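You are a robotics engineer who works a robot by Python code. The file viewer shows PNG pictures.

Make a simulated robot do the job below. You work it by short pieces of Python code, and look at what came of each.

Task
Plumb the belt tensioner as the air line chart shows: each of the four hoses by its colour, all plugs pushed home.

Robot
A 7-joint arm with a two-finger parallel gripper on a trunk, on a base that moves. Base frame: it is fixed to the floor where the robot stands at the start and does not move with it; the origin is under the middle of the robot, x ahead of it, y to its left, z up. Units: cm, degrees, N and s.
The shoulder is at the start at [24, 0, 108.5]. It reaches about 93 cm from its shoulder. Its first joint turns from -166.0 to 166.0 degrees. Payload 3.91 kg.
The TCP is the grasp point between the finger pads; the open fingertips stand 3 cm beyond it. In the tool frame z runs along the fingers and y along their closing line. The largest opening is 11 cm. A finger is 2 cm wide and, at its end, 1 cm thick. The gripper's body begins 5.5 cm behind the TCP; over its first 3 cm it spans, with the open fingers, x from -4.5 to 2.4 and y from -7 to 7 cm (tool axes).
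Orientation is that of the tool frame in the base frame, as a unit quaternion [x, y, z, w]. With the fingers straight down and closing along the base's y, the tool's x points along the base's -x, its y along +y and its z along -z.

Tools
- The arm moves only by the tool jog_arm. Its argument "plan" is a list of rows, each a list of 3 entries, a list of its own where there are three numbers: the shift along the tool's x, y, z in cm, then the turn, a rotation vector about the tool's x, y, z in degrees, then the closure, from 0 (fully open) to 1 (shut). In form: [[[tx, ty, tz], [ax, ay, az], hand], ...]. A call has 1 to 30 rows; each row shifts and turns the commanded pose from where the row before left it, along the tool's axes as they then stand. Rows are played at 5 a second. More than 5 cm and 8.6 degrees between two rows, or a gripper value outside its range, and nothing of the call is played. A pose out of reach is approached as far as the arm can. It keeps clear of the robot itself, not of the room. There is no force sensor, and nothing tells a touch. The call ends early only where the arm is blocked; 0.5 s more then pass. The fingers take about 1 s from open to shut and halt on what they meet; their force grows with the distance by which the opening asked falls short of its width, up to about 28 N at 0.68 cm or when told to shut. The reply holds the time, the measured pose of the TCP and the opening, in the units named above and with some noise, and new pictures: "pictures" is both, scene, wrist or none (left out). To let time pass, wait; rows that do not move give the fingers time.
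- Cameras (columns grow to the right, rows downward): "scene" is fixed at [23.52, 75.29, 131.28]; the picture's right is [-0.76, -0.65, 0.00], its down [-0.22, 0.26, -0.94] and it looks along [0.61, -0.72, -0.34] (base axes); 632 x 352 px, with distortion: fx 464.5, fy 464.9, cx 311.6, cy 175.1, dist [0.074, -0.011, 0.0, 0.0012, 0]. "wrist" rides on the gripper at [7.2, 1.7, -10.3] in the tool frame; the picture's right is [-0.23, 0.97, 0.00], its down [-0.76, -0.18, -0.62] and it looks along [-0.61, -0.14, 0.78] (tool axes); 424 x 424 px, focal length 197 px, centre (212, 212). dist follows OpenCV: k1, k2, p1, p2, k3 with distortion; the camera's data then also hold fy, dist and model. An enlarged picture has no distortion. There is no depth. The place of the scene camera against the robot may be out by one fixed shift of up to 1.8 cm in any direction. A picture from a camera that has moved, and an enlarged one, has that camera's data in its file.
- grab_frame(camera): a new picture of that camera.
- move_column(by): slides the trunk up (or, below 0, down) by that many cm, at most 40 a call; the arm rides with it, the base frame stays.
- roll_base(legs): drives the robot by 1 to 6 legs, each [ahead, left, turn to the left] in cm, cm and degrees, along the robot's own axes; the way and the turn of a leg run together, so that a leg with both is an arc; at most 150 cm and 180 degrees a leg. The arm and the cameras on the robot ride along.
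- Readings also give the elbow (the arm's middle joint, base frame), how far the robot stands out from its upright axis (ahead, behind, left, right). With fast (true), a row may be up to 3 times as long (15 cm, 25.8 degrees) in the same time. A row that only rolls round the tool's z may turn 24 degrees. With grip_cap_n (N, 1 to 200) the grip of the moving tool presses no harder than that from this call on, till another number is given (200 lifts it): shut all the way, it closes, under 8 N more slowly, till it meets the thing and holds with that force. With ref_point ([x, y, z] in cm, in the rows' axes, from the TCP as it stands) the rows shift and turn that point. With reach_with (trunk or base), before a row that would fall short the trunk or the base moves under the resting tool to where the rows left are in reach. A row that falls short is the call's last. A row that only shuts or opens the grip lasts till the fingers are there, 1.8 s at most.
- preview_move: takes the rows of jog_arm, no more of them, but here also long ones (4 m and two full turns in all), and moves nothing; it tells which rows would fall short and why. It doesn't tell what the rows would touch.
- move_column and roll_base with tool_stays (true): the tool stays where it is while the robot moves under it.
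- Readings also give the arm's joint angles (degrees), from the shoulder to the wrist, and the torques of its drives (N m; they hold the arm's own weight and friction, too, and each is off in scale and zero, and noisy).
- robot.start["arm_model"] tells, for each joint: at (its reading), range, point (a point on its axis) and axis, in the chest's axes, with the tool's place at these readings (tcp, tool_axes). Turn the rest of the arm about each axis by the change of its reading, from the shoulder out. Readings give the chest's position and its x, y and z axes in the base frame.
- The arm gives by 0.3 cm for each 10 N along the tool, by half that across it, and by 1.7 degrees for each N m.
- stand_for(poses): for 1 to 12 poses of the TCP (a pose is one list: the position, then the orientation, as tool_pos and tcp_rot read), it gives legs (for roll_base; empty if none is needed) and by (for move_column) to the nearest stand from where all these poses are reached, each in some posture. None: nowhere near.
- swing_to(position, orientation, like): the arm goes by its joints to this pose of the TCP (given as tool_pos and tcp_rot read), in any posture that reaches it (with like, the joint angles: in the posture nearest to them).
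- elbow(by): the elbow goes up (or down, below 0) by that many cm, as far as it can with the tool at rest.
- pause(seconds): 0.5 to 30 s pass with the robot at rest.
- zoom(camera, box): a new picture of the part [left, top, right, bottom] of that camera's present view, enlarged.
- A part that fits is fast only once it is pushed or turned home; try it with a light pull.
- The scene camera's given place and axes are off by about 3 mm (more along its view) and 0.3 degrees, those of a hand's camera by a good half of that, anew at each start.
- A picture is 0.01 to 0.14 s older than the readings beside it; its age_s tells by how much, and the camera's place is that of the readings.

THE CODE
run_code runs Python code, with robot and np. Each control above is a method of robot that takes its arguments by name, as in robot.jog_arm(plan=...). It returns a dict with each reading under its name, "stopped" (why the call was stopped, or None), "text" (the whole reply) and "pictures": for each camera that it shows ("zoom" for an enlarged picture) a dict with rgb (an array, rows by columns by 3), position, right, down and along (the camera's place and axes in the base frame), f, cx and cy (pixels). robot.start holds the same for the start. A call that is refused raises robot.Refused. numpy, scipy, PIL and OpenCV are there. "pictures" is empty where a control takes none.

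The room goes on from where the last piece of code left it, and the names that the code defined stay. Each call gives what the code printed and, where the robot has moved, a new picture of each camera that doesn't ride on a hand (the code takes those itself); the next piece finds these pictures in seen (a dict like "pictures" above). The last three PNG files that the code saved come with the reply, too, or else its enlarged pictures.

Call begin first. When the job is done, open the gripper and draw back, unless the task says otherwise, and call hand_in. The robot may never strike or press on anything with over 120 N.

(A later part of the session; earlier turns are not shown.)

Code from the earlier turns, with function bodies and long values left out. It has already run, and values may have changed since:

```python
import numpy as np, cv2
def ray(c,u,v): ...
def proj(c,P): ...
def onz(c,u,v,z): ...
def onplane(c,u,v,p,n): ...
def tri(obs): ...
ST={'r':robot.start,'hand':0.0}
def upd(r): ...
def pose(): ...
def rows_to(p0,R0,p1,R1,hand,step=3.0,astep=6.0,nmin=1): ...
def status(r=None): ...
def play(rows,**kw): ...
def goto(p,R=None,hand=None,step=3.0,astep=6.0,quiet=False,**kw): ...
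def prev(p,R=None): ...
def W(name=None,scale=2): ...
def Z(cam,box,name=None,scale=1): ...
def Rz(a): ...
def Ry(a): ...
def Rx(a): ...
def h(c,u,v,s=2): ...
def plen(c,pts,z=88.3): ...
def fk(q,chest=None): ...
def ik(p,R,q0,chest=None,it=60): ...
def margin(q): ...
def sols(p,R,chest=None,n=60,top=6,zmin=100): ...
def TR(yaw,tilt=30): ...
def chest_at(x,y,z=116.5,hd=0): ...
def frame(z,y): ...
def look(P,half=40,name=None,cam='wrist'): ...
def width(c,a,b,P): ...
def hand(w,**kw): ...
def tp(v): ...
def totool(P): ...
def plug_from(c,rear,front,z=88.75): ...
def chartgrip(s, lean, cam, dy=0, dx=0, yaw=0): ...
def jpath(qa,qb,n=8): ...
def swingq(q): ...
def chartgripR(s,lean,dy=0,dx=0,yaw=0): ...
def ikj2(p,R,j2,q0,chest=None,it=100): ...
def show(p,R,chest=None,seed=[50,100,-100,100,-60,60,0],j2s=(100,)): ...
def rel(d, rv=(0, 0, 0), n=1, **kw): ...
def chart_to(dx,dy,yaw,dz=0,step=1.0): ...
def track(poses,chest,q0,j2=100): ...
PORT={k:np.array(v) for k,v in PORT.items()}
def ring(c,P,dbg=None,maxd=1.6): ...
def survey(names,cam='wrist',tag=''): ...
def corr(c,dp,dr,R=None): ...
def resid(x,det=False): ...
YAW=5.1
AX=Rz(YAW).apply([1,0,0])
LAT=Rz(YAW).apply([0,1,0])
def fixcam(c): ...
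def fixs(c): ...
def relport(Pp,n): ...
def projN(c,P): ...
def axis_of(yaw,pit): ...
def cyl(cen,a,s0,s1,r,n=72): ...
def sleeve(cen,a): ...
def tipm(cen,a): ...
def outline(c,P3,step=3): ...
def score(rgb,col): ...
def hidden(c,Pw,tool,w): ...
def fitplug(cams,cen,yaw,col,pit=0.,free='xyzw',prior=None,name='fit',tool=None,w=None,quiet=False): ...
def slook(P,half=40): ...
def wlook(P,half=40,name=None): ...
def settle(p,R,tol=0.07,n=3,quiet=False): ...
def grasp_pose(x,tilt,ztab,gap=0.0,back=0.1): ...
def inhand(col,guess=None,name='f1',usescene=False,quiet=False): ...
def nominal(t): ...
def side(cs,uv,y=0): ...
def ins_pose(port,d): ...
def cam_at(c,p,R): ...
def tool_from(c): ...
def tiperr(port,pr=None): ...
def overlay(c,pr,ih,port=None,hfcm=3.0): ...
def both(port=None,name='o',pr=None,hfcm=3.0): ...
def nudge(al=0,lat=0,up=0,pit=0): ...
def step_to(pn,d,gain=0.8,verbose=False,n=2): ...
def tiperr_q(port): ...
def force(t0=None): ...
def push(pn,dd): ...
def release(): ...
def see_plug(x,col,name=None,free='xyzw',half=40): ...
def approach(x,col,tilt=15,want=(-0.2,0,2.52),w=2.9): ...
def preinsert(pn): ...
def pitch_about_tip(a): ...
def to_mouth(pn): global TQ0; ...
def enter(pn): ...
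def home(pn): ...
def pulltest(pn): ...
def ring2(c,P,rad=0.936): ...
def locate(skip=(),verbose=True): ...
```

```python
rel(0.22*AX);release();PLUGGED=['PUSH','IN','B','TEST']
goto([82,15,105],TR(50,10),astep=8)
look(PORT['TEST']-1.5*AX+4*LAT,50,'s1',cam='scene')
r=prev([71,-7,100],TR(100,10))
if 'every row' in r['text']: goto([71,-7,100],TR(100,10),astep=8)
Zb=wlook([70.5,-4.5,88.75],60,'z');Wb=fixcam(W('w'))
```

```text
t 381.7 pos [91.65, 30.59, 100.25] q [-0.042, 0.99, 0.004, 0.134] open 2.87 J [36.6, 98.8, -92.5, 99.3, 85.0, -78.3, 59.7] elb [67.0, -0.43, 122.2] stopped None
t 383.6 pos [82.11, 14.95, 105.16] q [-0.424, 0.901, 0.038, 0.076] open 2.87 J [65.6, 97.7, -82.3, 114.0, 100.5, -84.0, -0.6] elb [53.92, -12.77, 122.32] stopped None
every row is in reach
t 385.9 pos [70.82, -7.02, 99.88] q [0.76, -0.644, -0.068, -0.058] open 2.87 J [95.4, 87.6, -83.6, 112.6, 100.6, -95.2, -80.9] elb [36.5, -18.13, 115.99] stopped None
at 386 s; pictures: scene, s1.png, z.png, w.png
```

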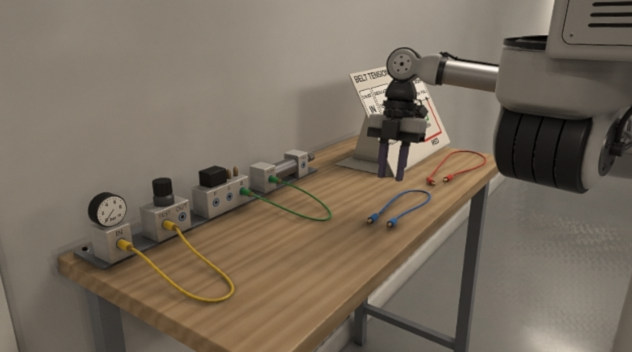

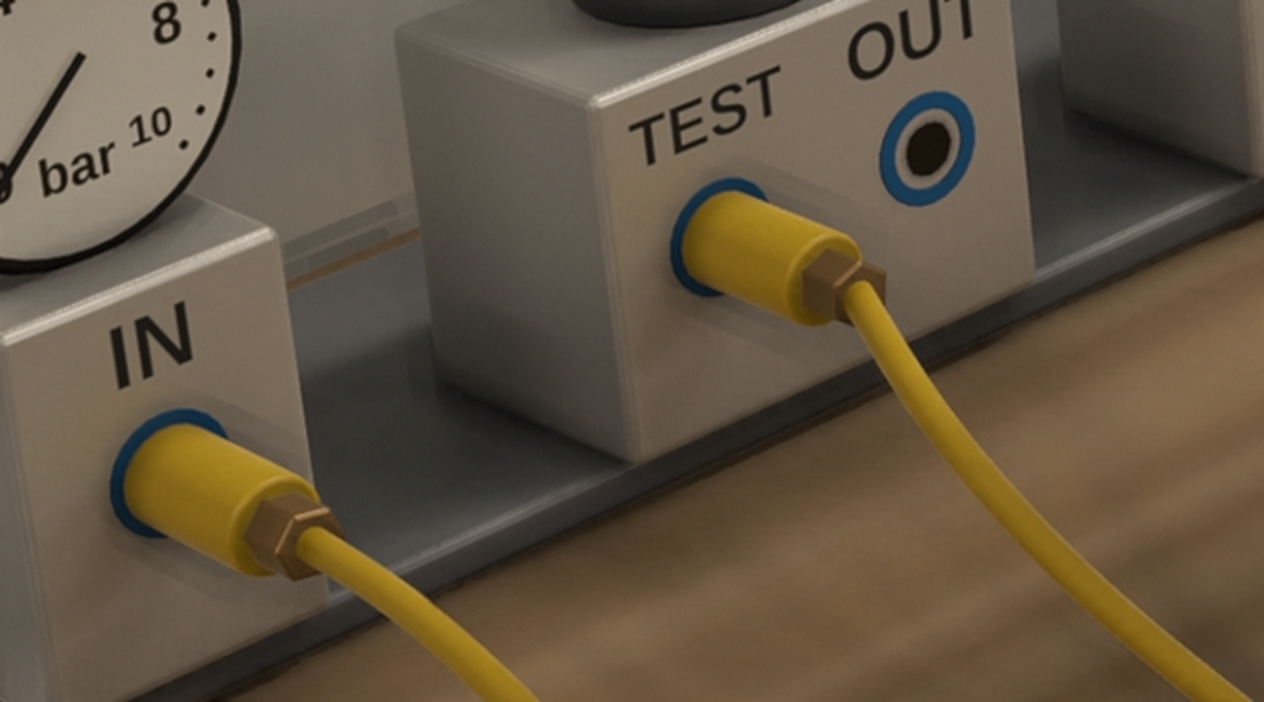

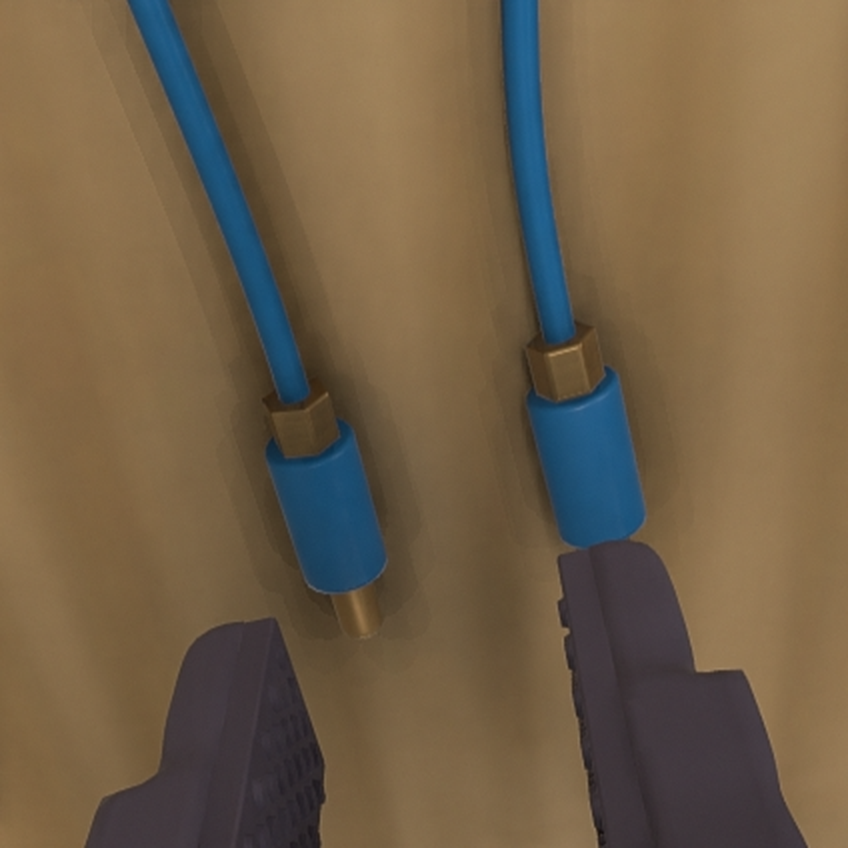

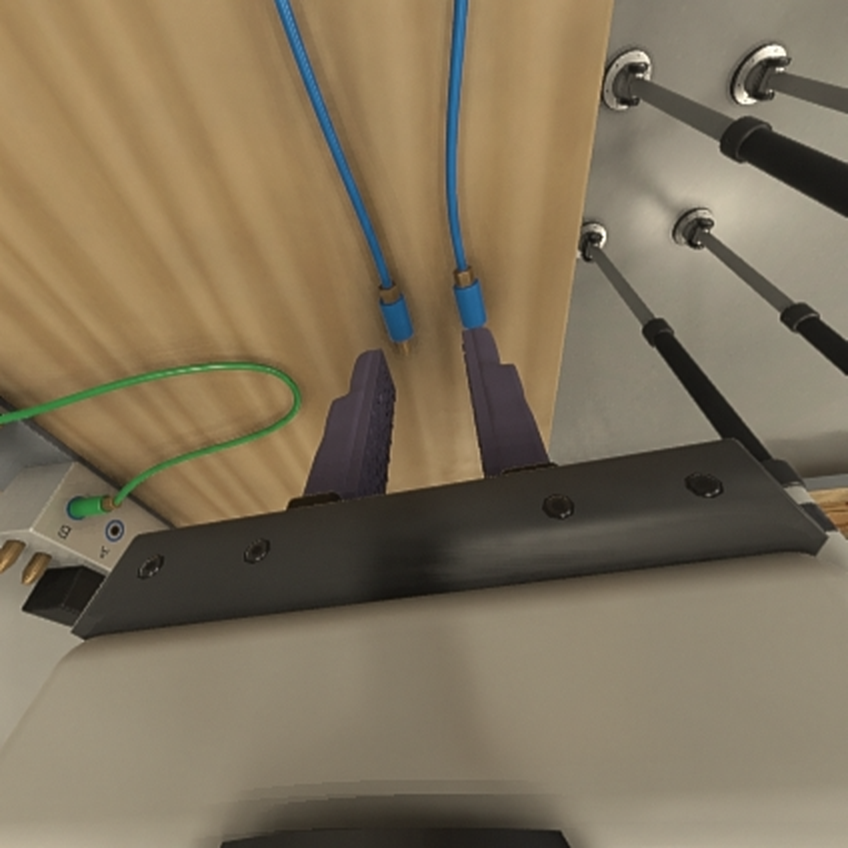

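```python
def approach(x,col,tilt=15,want=(-0.2,0,2.5),w=2.8):
    if abs(ST['r']['opening']-w)>0.3: hand(w)
    want=np.array(want);R=TR(x[3],tilt);x=np.array(x,float);x[2]=88.76
    r=goto(x[:3]-R.apply(want)+[0,0,3],R,step=2,quiet=True)
    if r['stopped']: return None
    for hgt in (0.9,0.25,0,0,0):
        upd(robot.pause(seconds=0.5));x=see_plug(x,col,'f1',free='xyw');p,R=pose();e=x[:3]-R.apply(want)-p
        dy=(x[3]-np.degrees(np.arctan2(-R.as_matrix()[1,0],-R.as_matrix()[0,0]))+180)%360-180
        print('plug',x[:4],'in tool',totool(x[:3]),'to go',e,'dyaw %.1f'%dy)
        if hgt==0 and abs(e[2])<0.09 and np.linalg.norm(e[:2])<0.16: break
        if np.linalg.norm(e[:2])>1.0: print('too far off');return None
        r=rel((e+[0,0,hgt])*(1 if hgt else 0.7),(0,0,dy if hgt else 0),n=3)
        if r['stopped']: print(r['stopped']);return None
    else:
        upd(robot.pause(seconds=0.5));x=see_plug(x,col,'f1',free='xyw')
    p,R=pose();c=totool(x[:3]);a=R.inv().apply(axis_of(x[3],0));a[1]=0;a/=np.linalg.norm(a);c[1]=0
    xf=see_plug(x,col,None);print('with free range',totool(xf[:3]))
    ST['ih']=(c,a);print('expected in hand',c,'tilt %.1f'%np.degrees(np.arctan2(a[2],-a[0])));status();return x
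cb1,yb1=plug_from(Zb,(310,440),(346,573),88.75);cb2,yb2=plug_from(Zb,(573,386),(603,527),88.75)
print('green apex',onz(*h(Wb,298,400),88.3),onz(*h(Wb,230,366),88.3))
B2=approach(np.r_[cb2,yb2,0],'b')
```

```text
rear [72.55 -4.46 88.75] front [72.24 -1.85 88.75] len 2.62 yaw 96.7
rear [68.33 -5.03 88.75] front [67.77 -2.38 88.75] len 2.71 yaw 102.0
green apex [80.34  3.26 88.3 ] [83.78 -0.27 88.3 ]
plug [ 67.91  -3.47  88.76 102.36] in tool [0.36 0.05 5.57] to go [-0.11  0.23 -3.11] dyaw 0.2
plug [ 67.92  -3.39  88.76 101.5 ] in tool [-0.02 -0.09  3.48] to go [ 0.07  0.1  -1.  ] dyaw -0.7
plug [ 68.05  -3.44  88.76 101.99] in tool [-0.17 -0.02  2.62] to go [ 0.01  0.01 -0.12] dyaw 0.3
plug [ 68.    -3.5   88.76 101.92] in tool [-0.13 -0.01  2.47] to go [ 0.03 -0.07  0.02] dyaw 0.3
with free range [-0.32 -0.05  2.73]
expected in hand [-0.13  0.    2.47] tilt 14.8
t 391.8 pos [68.16, -4.24, 91.11] q [0.769, -0.626, -0.102, -0.079] open 2.87 J [99.1, 79.6, -93.0, 117.0, 94.2, -90.4, -82.8] elb [34.2, -17.62, 110.32] stopped None
at 392 s; pictures: scene, f1.png
```

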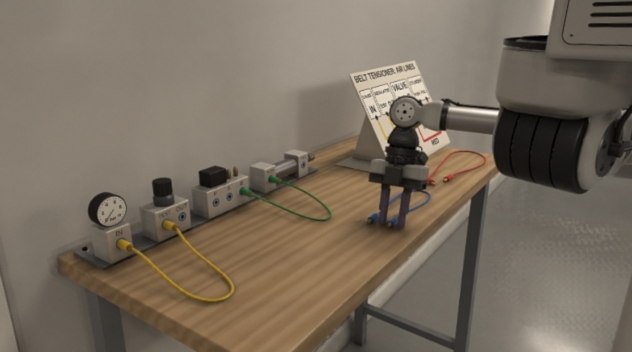

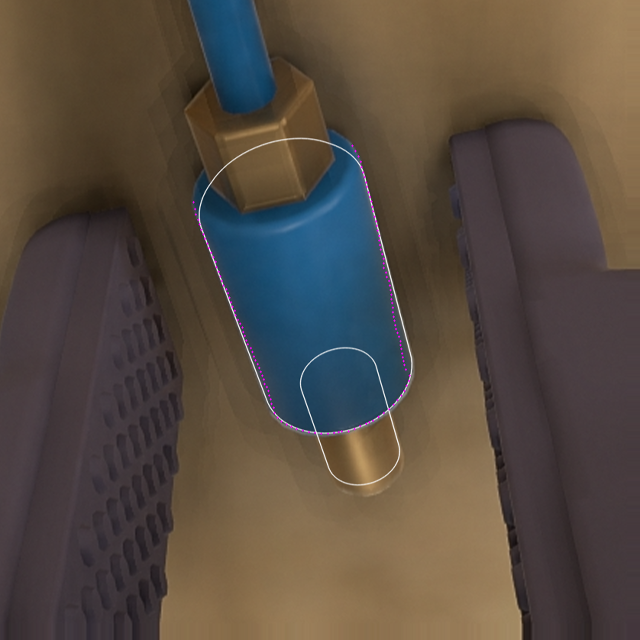

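```python
cs=fixs(look(B2[:3]+[2,0,0],30,'s1',cam='scene'))
cw=cam_at(look(B2[:3],40),*pose())
xf=fitplug([cw],B2[:3],B2[3],'b',free='xyzwp',name='f1')
xf=fitplug([Zb],cb1,yb1,'b',free='xyzwp',name='f2')
```

```text
plug centre [68.01 -3.61 88.78] yaw 103.9 pitch 7.3 n 136 med res 0.011
plug centre [72.43 -2.96 88.38] yaw 99.0 pitch 5.8 n 69 med res 0.004
at 392 s; pictures: s1.png, f1.png, f2.png
```

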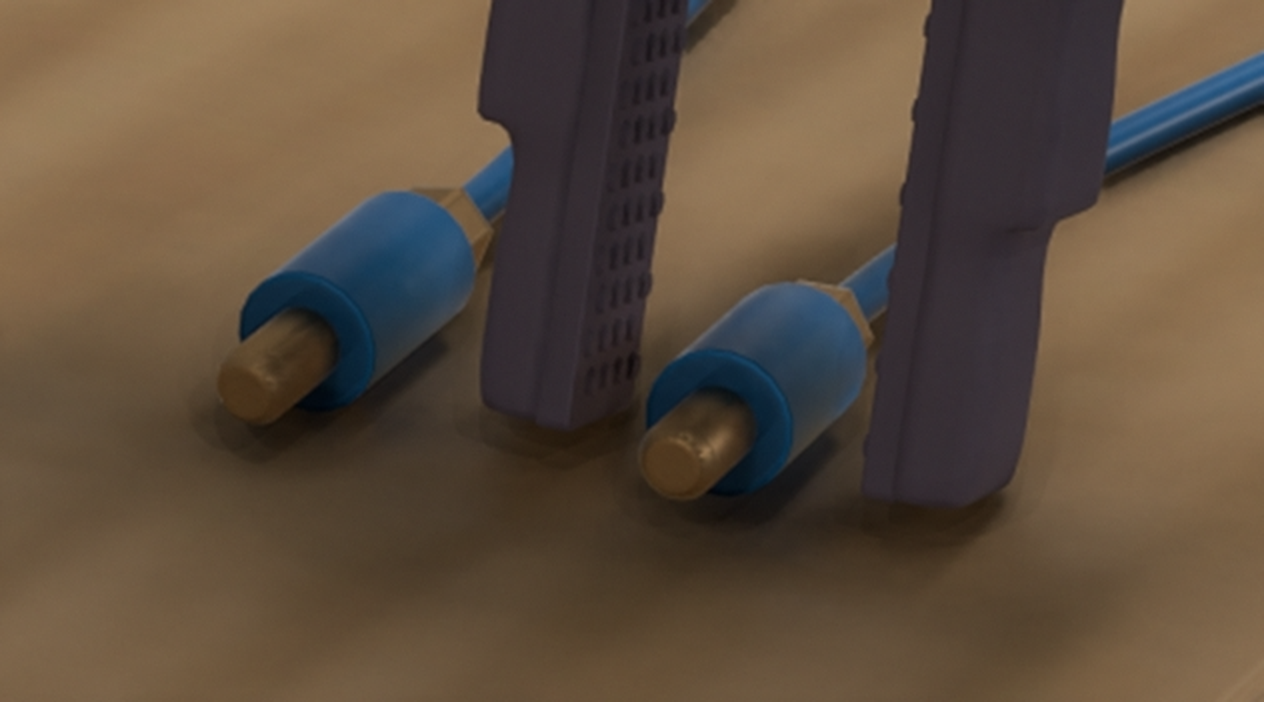

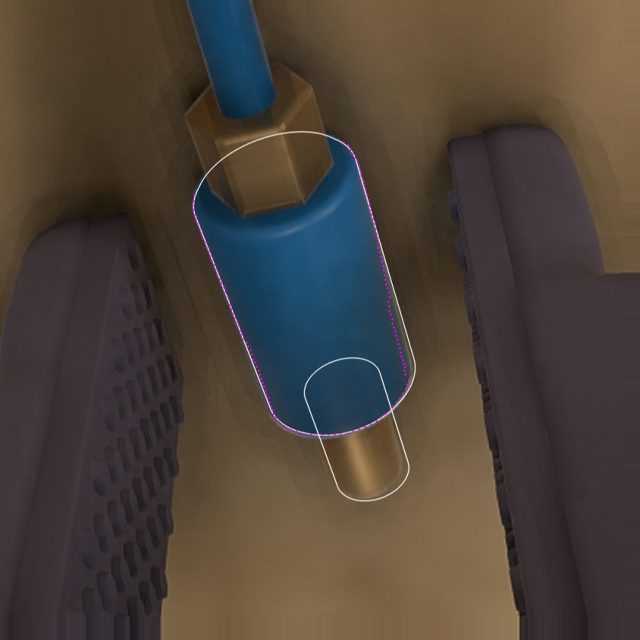

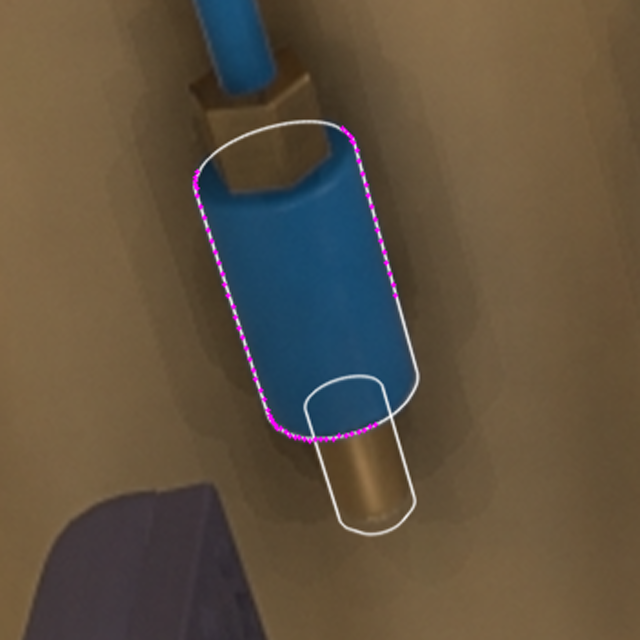

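```python
status(rel(-0.3*axis_of(B2[3],0)+[0,0,0.05],n=2));upd(robot.pause(seconds=0.5))
cw=cam_at(look(B2[:3],40),*pose())
xf=fitplug([cw],[68,-3.7,88.9],102,'b',pit=7,free='xyp',name=None);c=totool(xf[:3]);print(c);c[1]=0
a=pose()[1].inv().apply(axis_of(102,xf[4]));a[1]=0;a/=np.linalg.norm(a);ST['ih']=(c,a)
status(hand(0))
goto([68,-1,97],TR(95,10),step=1.5)
goto([68,6,103],TR(45,8),step=1.5)
upd(robot.pause(seconds=0.5));cw,cs=both(None,'o',pr=pose())
look([72,-2,93],100,'s1',cam='scene');
```

```text
t 392.4 pos [68.19, -4.48, 91.38] q [0.769, -0.626, -0.103, -0.08] open 2.87 J [99.0, 79.6, -92.8, 116.6, 94.4, -90.6, -83.2] elb [34.04, -17.41, 110.54] stopped None
plug centre [67.97 -3.53 88.9 ] yaw 102.0 pitch 5.1 n 133 med res 0.020
[-0.31  0.    2.64]
t 393.7 pos [68.22, -4.53, 91.37] q [0.769, -0.626, -0.102, -0.079] open 1.38 J [99.0, 79.6, -92.8, 116.5, 94.4, -90.6, -83.2] elb [34.18, -17.42, 110.18] stopped None
t 395.1 pos [67.87, -1.0, 96.98] q [0.736, -0.672, -0.062, -0.061] open 1.38 J [98.0, 85.0, -87.2, 125.4, 96.7, -91.0, -67.0] elb [34.65, -18.12, 113.67] stopped None
t 397.3 pos [68.25, 5.97, 102.75] q [-0.379, 0.923, 0.029, 0.062] open 1.38 J [92.8, 94.0, -78.7, 134.8, 101.3, -87.4, -1.4] elb [37.9, -18.03, 119.06] stopped None
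at 398 s; pictures: scene, o.png, s1.png
```

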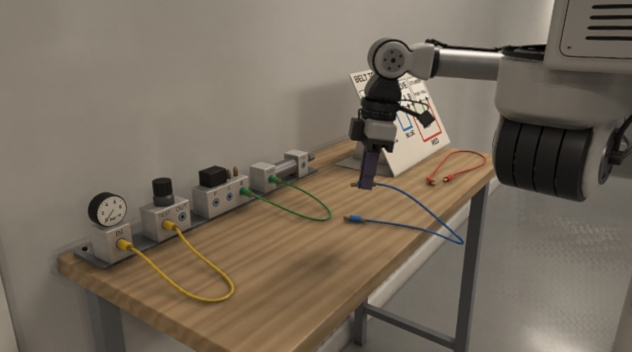

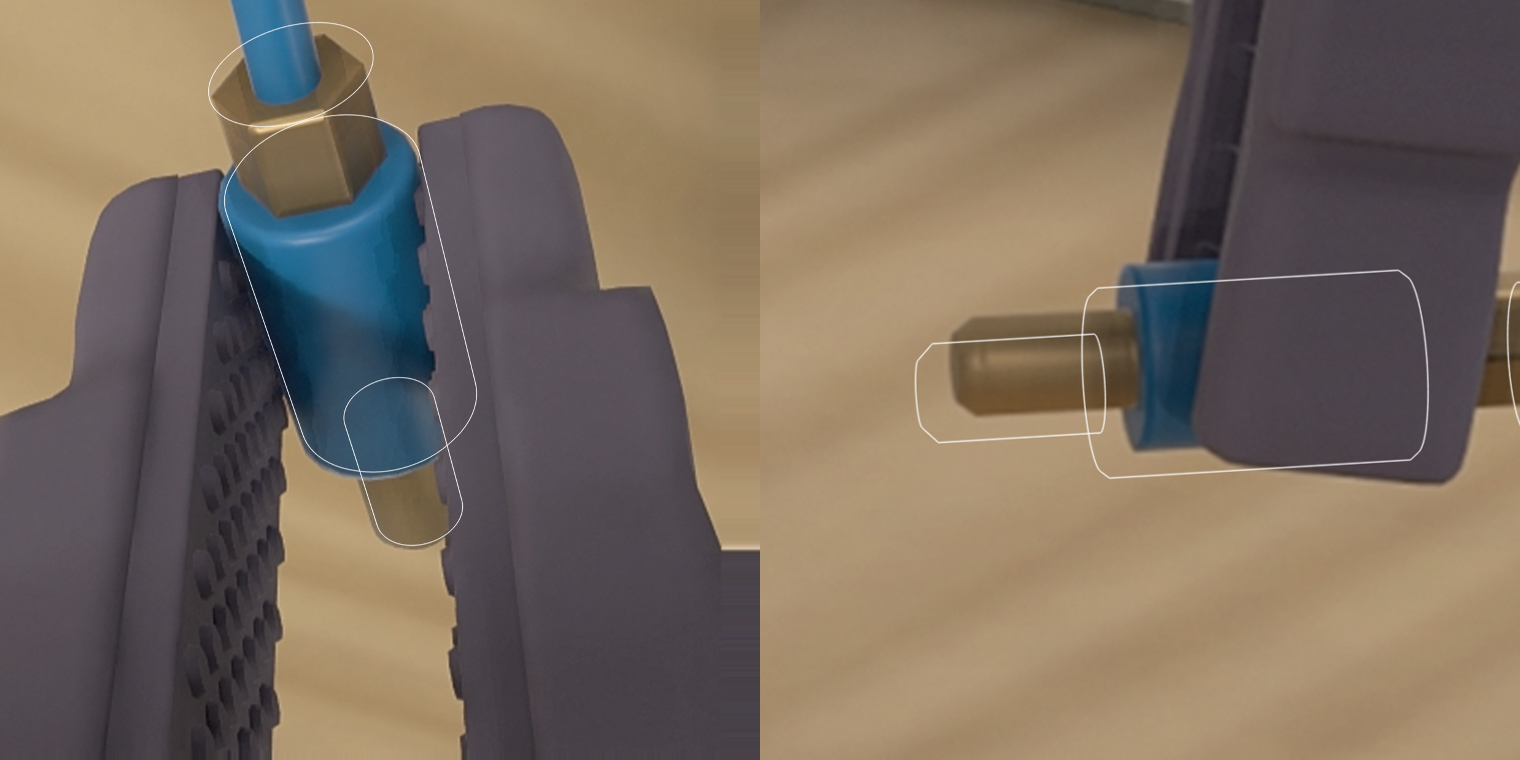

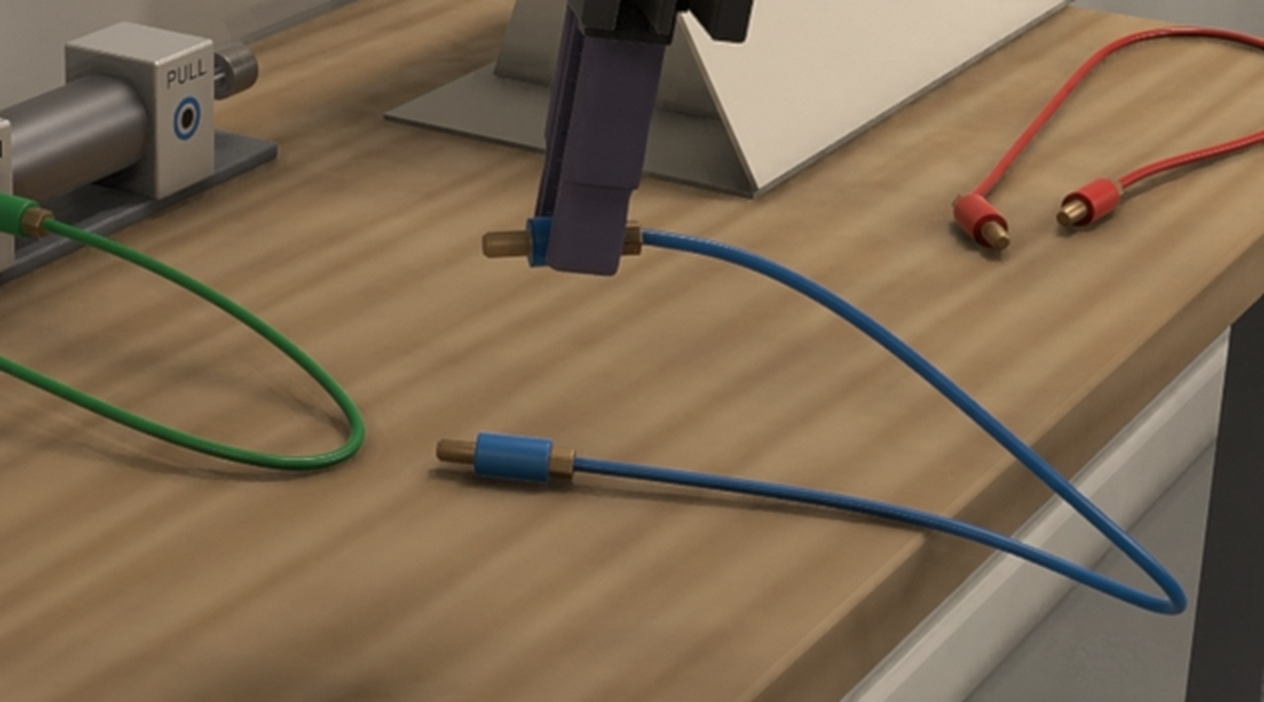

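```python
t=np.radians(8.4);ST['ih']=(np.array([-0.2,0,2.5]),np.array([-np.cos(t),0,np.sin(t)]))
goto([71,16,104],TR(45,8),step=1.5)
look([74,8,93],110,'s0',cam='scene')
goto([76,26,104],TR(35,8),step=1.5)
look([76,14,93],110,'s1',cam='scene');
```

```text
t 400.6 pos [70.9, 16.07, 104.11] q [-0.381, 0.922, 0.025, 0.068] open 1.38 J [76.1, 98.2, -77.2, 134.6, 102.4, -85.3, 15.5] elb [48.35, -15.54, 121.55] stopped None
t 402.5 pos [76.0, 25.87, 103.91] q [-0.301, 0.951, 0.022, 0.063] open 1.38 J [55.3, 101.0, -82.8, 125.7, 98.7, -83.0, 36.7] elb [58.95, -8.92, 124.05] stopped None
at 403 s; pictures: scene, s0.png, s1.png
```

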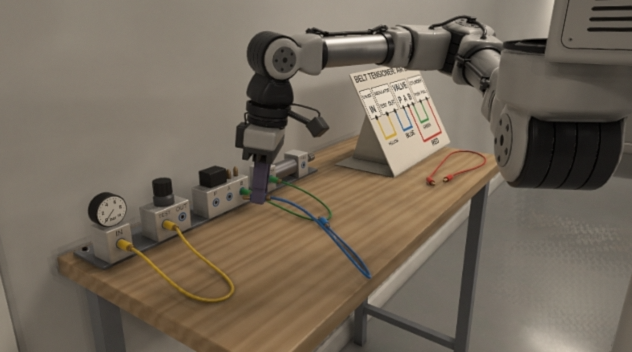

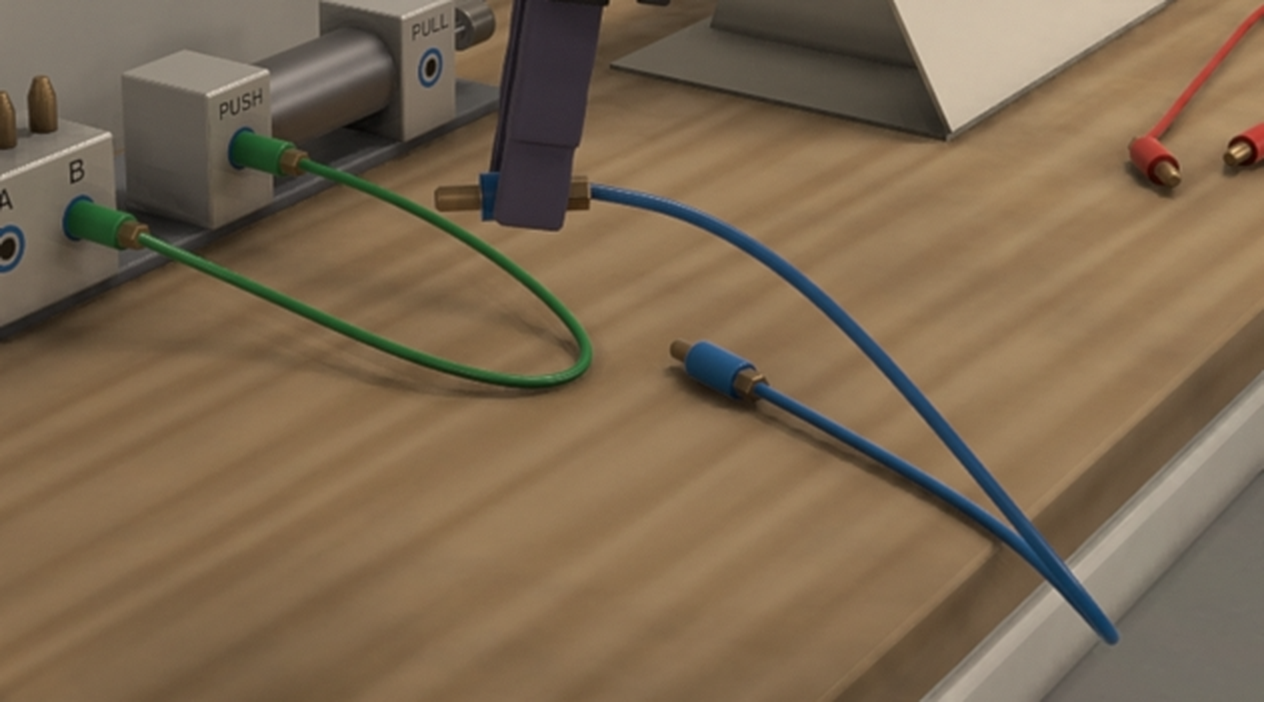

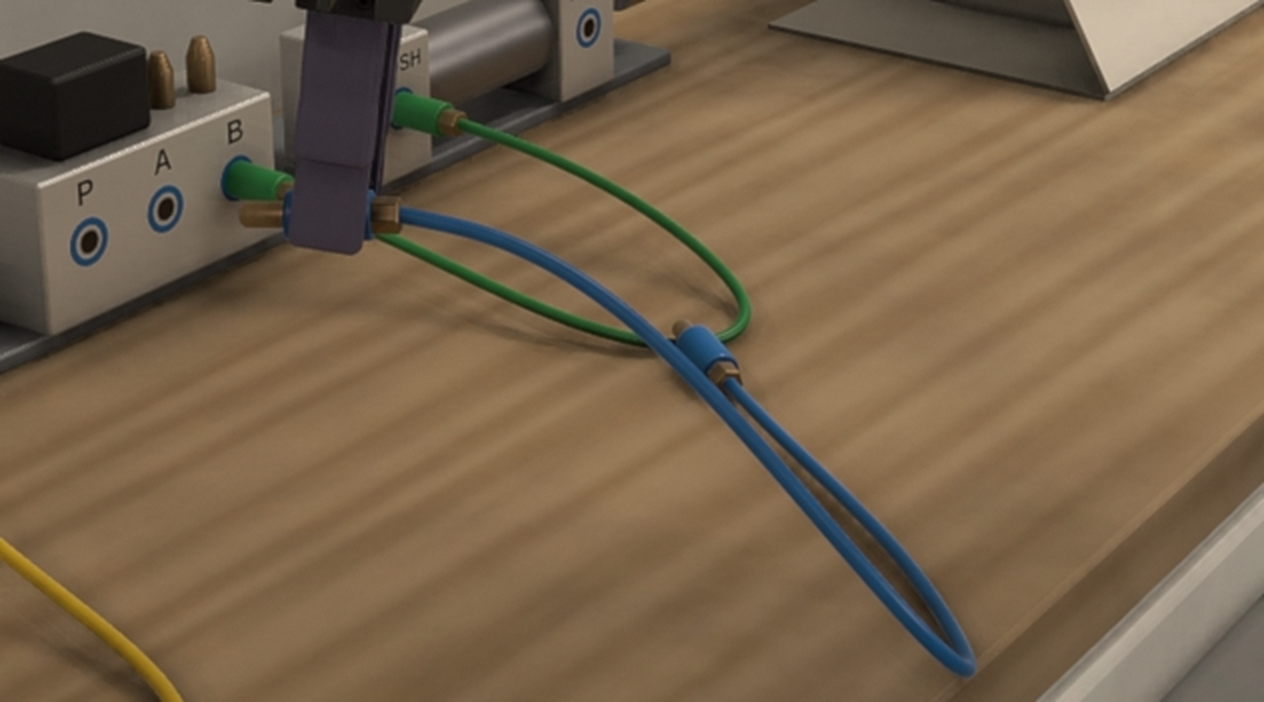

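```python
goto([75,33,114],TR(35,5),step=1.5)
look([74,16,97],130,'s0',cam='scene')
goto([76,40,117],TR(35,5),step=1.5)
look([74,20,97],130,'s1',cam='scene');W('w');
```

```text
t 405.0 pos [74.94, 32.92, 114.09] q [-0.302, 0.952, 0.013, 0.045] open 1.38 J [43.2, 109.5, -73.1, 116.6, 111.3, -91.8, 42.7] elb [62.71, -2.66, 129.63] stopped None
t 406.9 pos [76.03, 40.13, 117.05] q [-0.299, 0.953, 0.012, 0.041] open 1.38 J [29.8, 110.1, -72.7, 106.3, 110.8, -96.6, 47.0] elb [66.64, 4.5, 129.86] stopped None
at 409 s; pictures: scene, s0.png, s1.png, w.png
```

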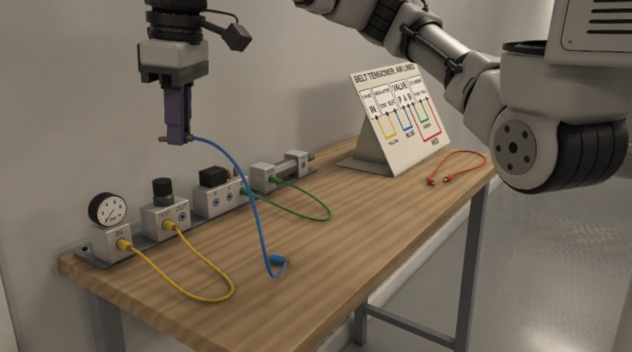

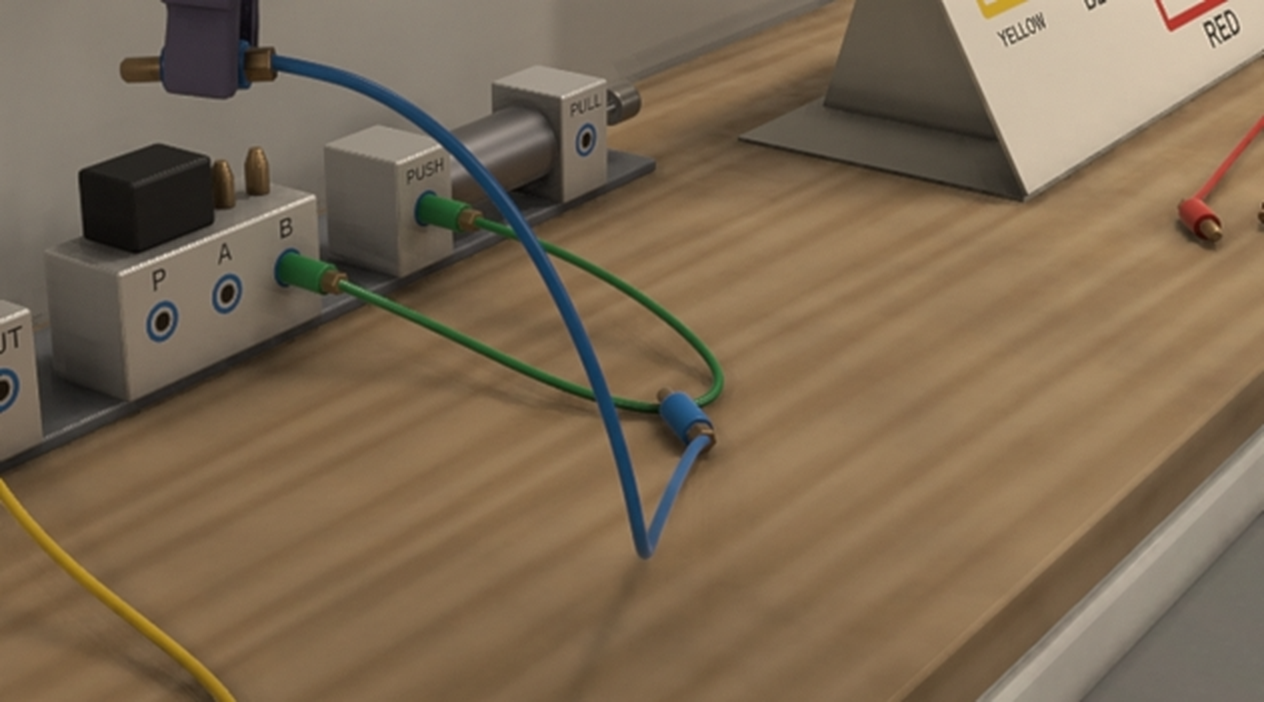

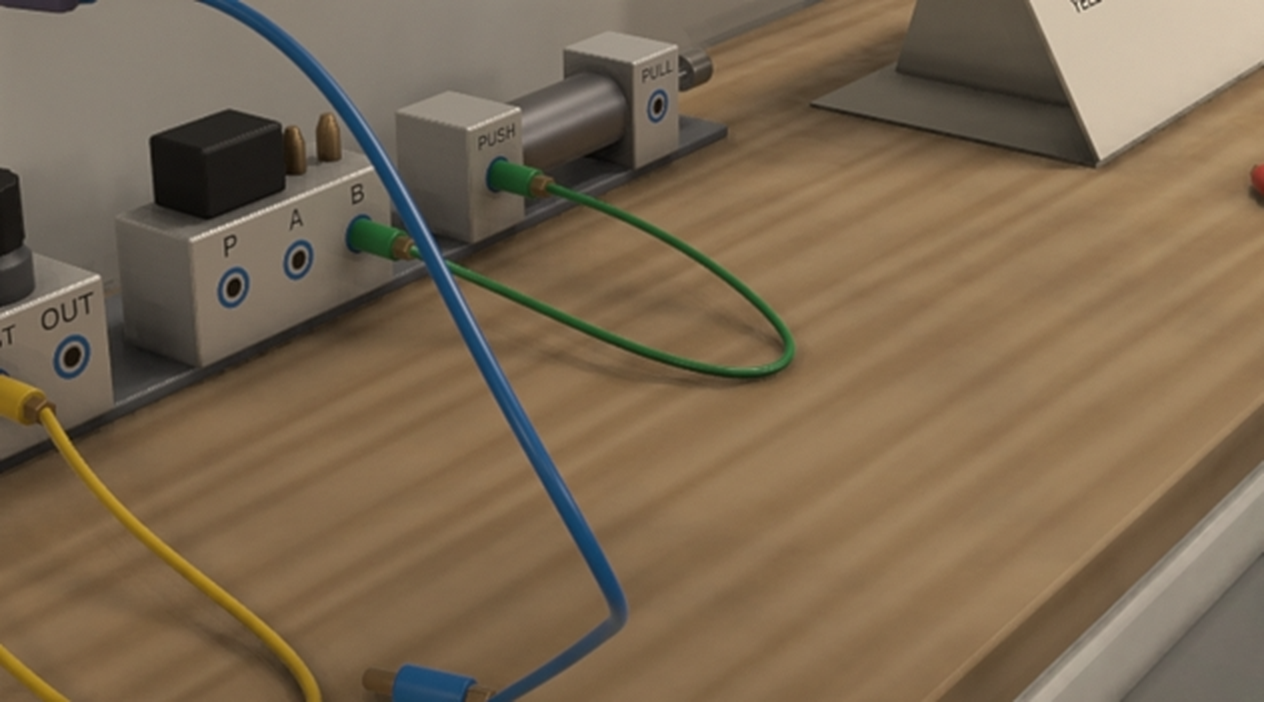

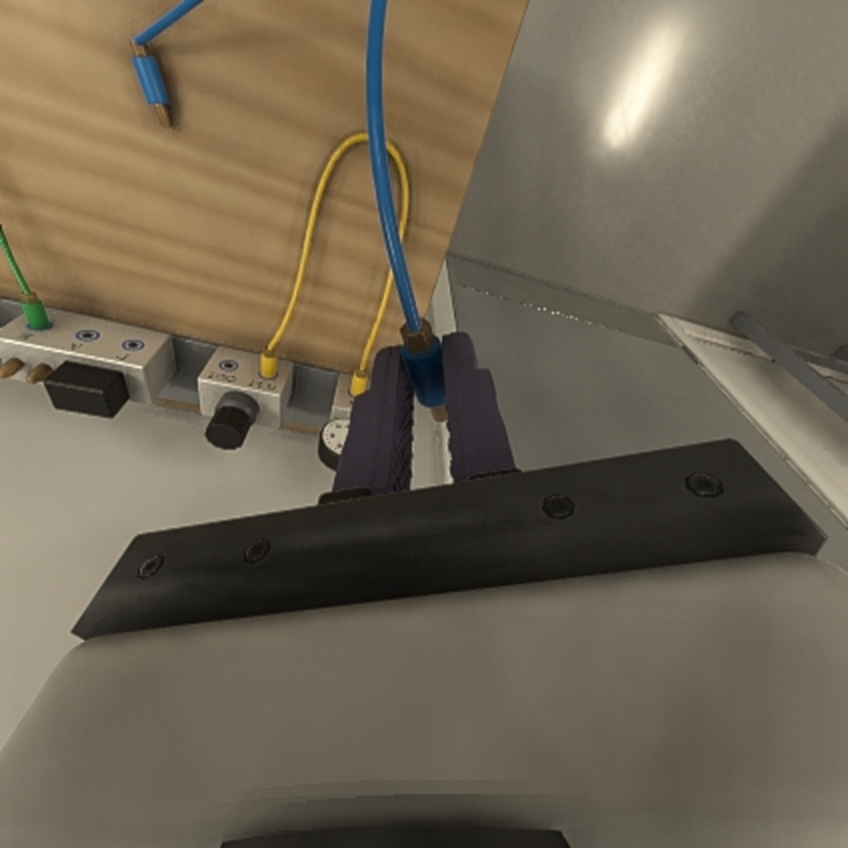

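```python
goto([80,31,109],TR(20,8),step=1.5)
look([78,22,95],130,'s0',cam='scene')
goto([87,27,100],TR(YAW,8.4),step=1.5)
look([78,22,92],130,'s1',cam='scene');
```

```text
t 413.1 pos [80.01, 30.89, 109.16] q [-0.174, 0.982, 0.013, 0.066] open 1.38 J [43.7, 103.3, -78.4, 114.0, 100.9, -90.0, 52.6] elb [63.61, -3.71, 125.32] stopped None
t 415.4 pos [87.12, 26.99, 99.71] q [-0.043, 0.996, 0.003, 0.074] open 1.38 J [43.2, 97.6, -90.2, 105.6, 90.0, -83.3, 58.3] elb [64.61, -3.62, 121.07] stopped None
at 415 s; pictures: scene, s0.png, s1.png
```

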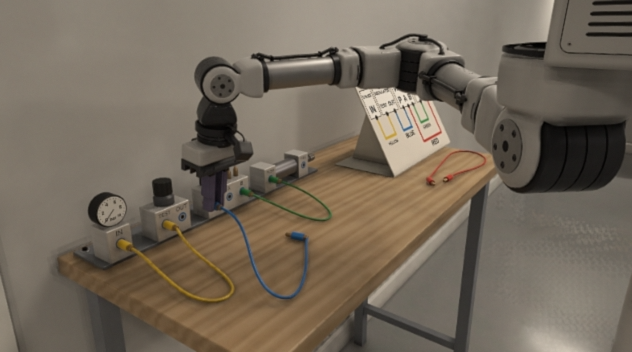

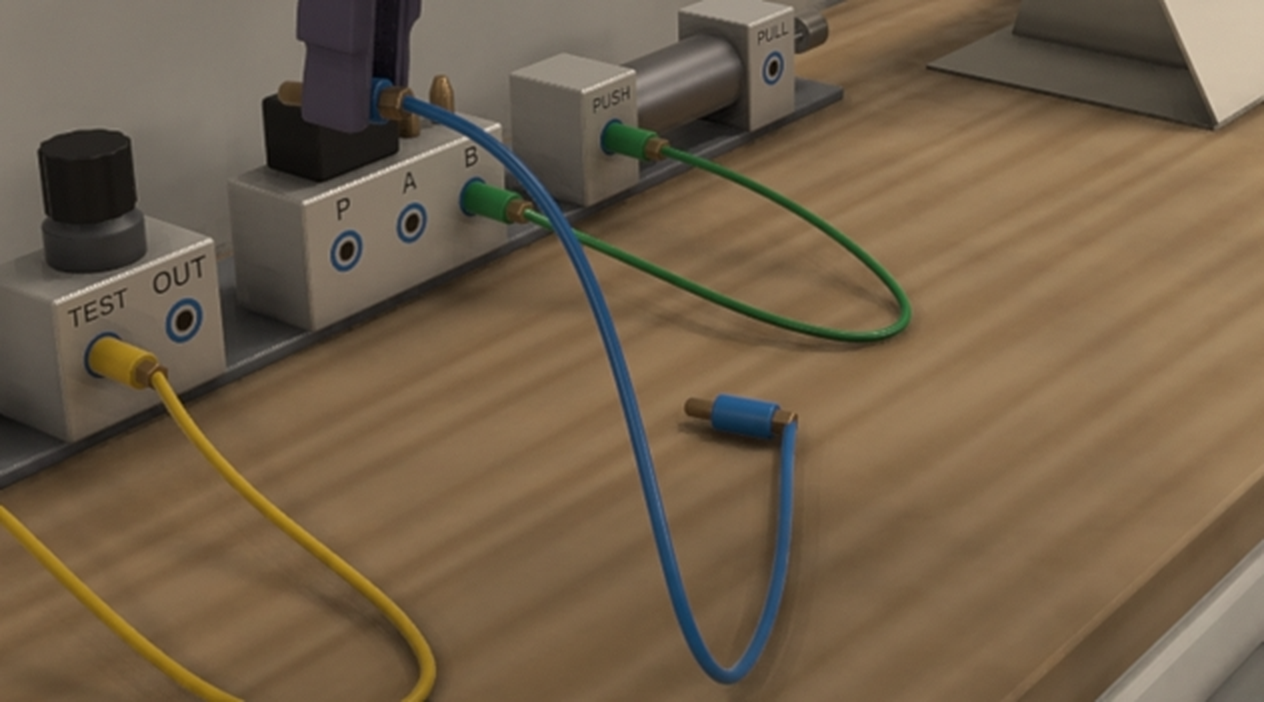

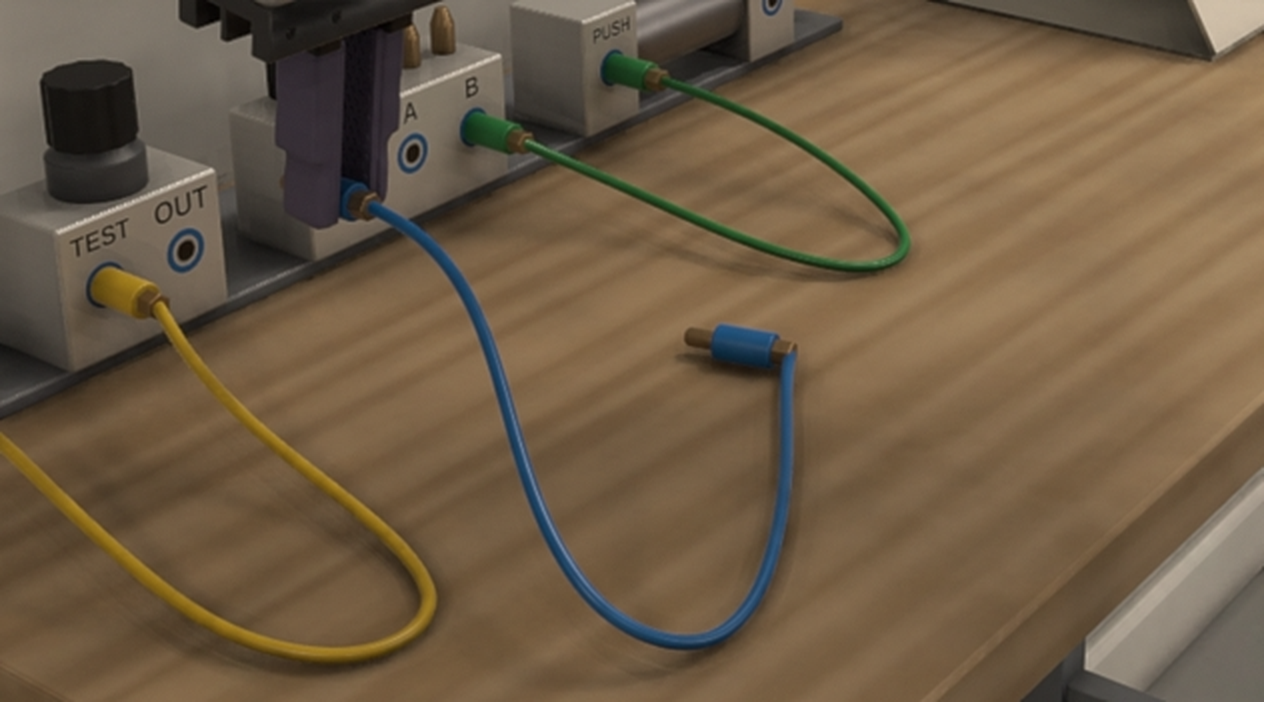

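```python
preinsert('OUT');look([88,24,92],100,'s1',cam='scene');
```

```text
t 417.8 pos [93.15, 26.59, 94.53] q [-0.043, 0.996, 0.003, 0.073] open 1.38 J [37.7, 92.8, -94.8, 92.4, 86.0, -79.8, 50.8] elb [66.54, -1.27, 117.67] stopped None
rings [('OUT', 60), ('P', 'full'), ('A', 'full')] res/sigma [-0.3  0.5  0.5 -0.8 -0.3  0.4] vis-read [-0.04 -0.13 -0.08]
  tip rel port: along -1.54 lat 0.03 up -0.10 | yaw 0.0 pitch 0.1
aim -1.10  tip rel port: along -1.05 lat 0.01 up 0.02 | yaw 0.0 pitch 0.1
at 420 s; pictures: scene, o.png, s1.png
```

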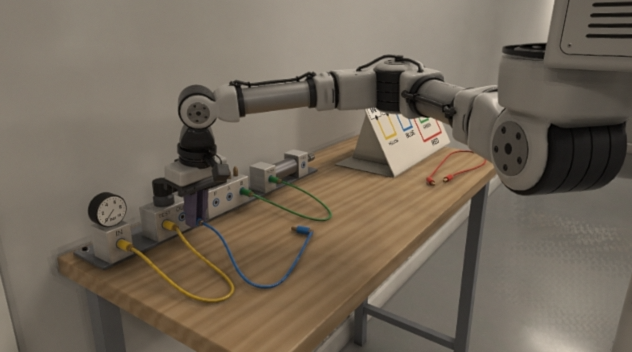

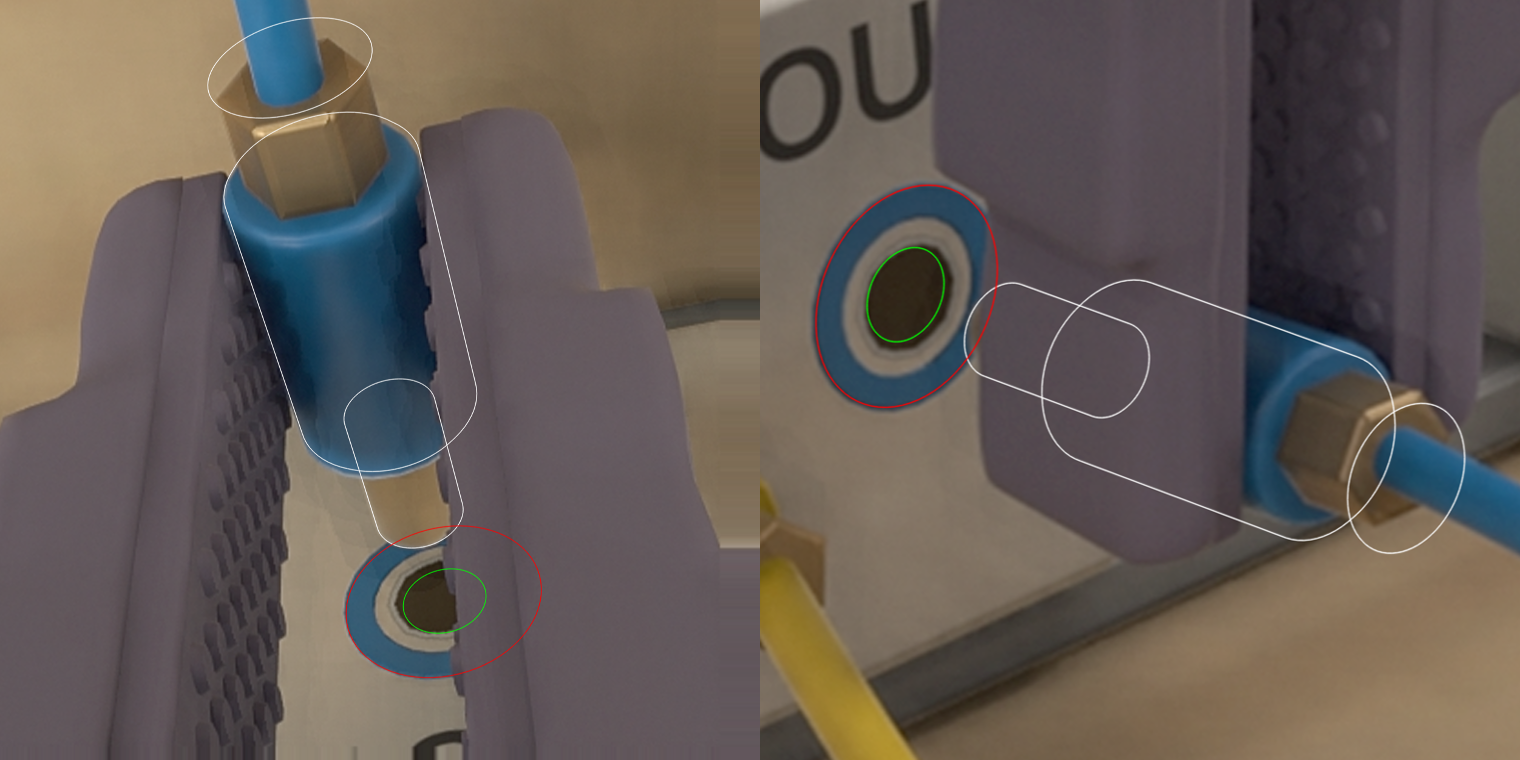

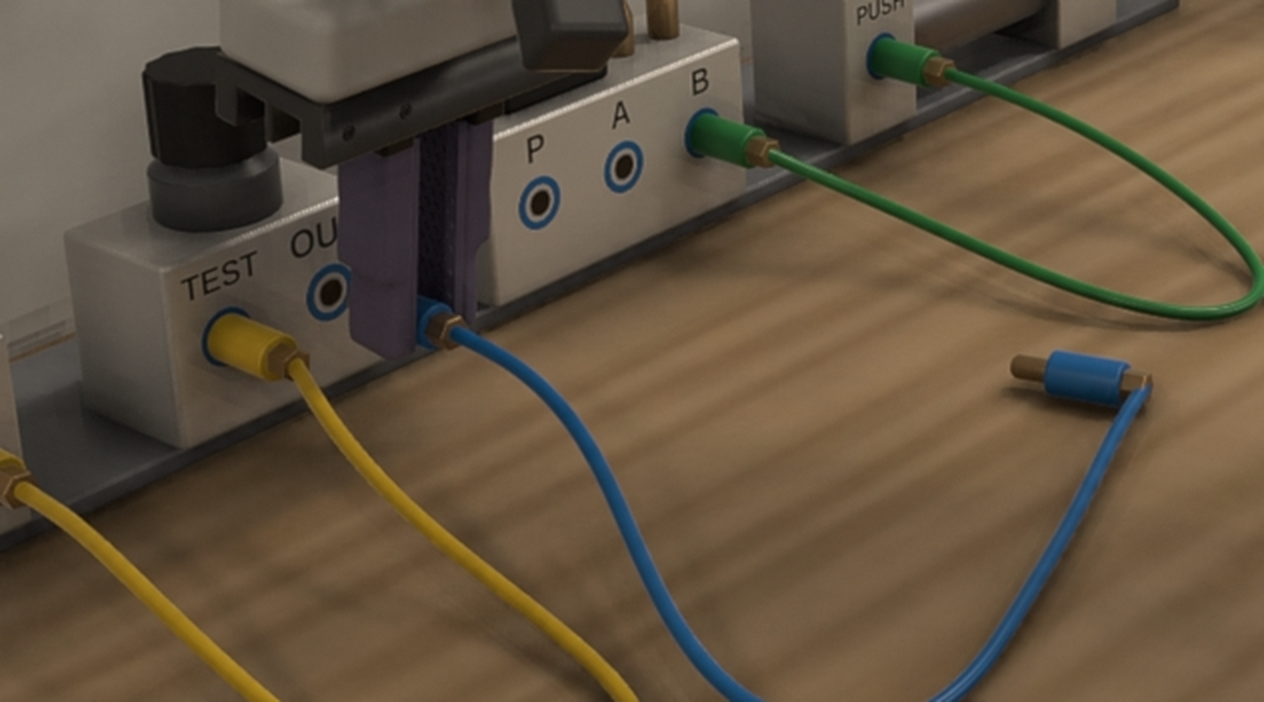

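```python
nudge(-0.03,-0.02,0.12)
ok=to_mouth('OUT');print(ok);cw,cs=both(PORT['OUT'])
```

```text
tip rel port: along -1.08 lat -0.01 up 0.14 | yaw 0.0 pitch 0.1
aim -0.80  tip rel port: along -0.73 lat 0.01 up 0.40 | yaw -0.0 pitch 0.2
aim -0.50  tip rel port: along -0.58 lat -0.03 up -0.21 | yaw -0.0 pitch 0.1
aim -0.25  tip rel port: along -0.22 lat 0.06 up -0.10 | yaw -0.1 pitch 0.1
aim -0.18  tip rel port: along -0.20 lat -0.01 up -0.08 | yaw -0.0 pitch 0.2
aim -0.16  tip rel port: along -0.10 lat 0.03 up -0.01 | yaw -0.0 pitch 0.2
True
at 426 s; pictures: scene, o.png
```

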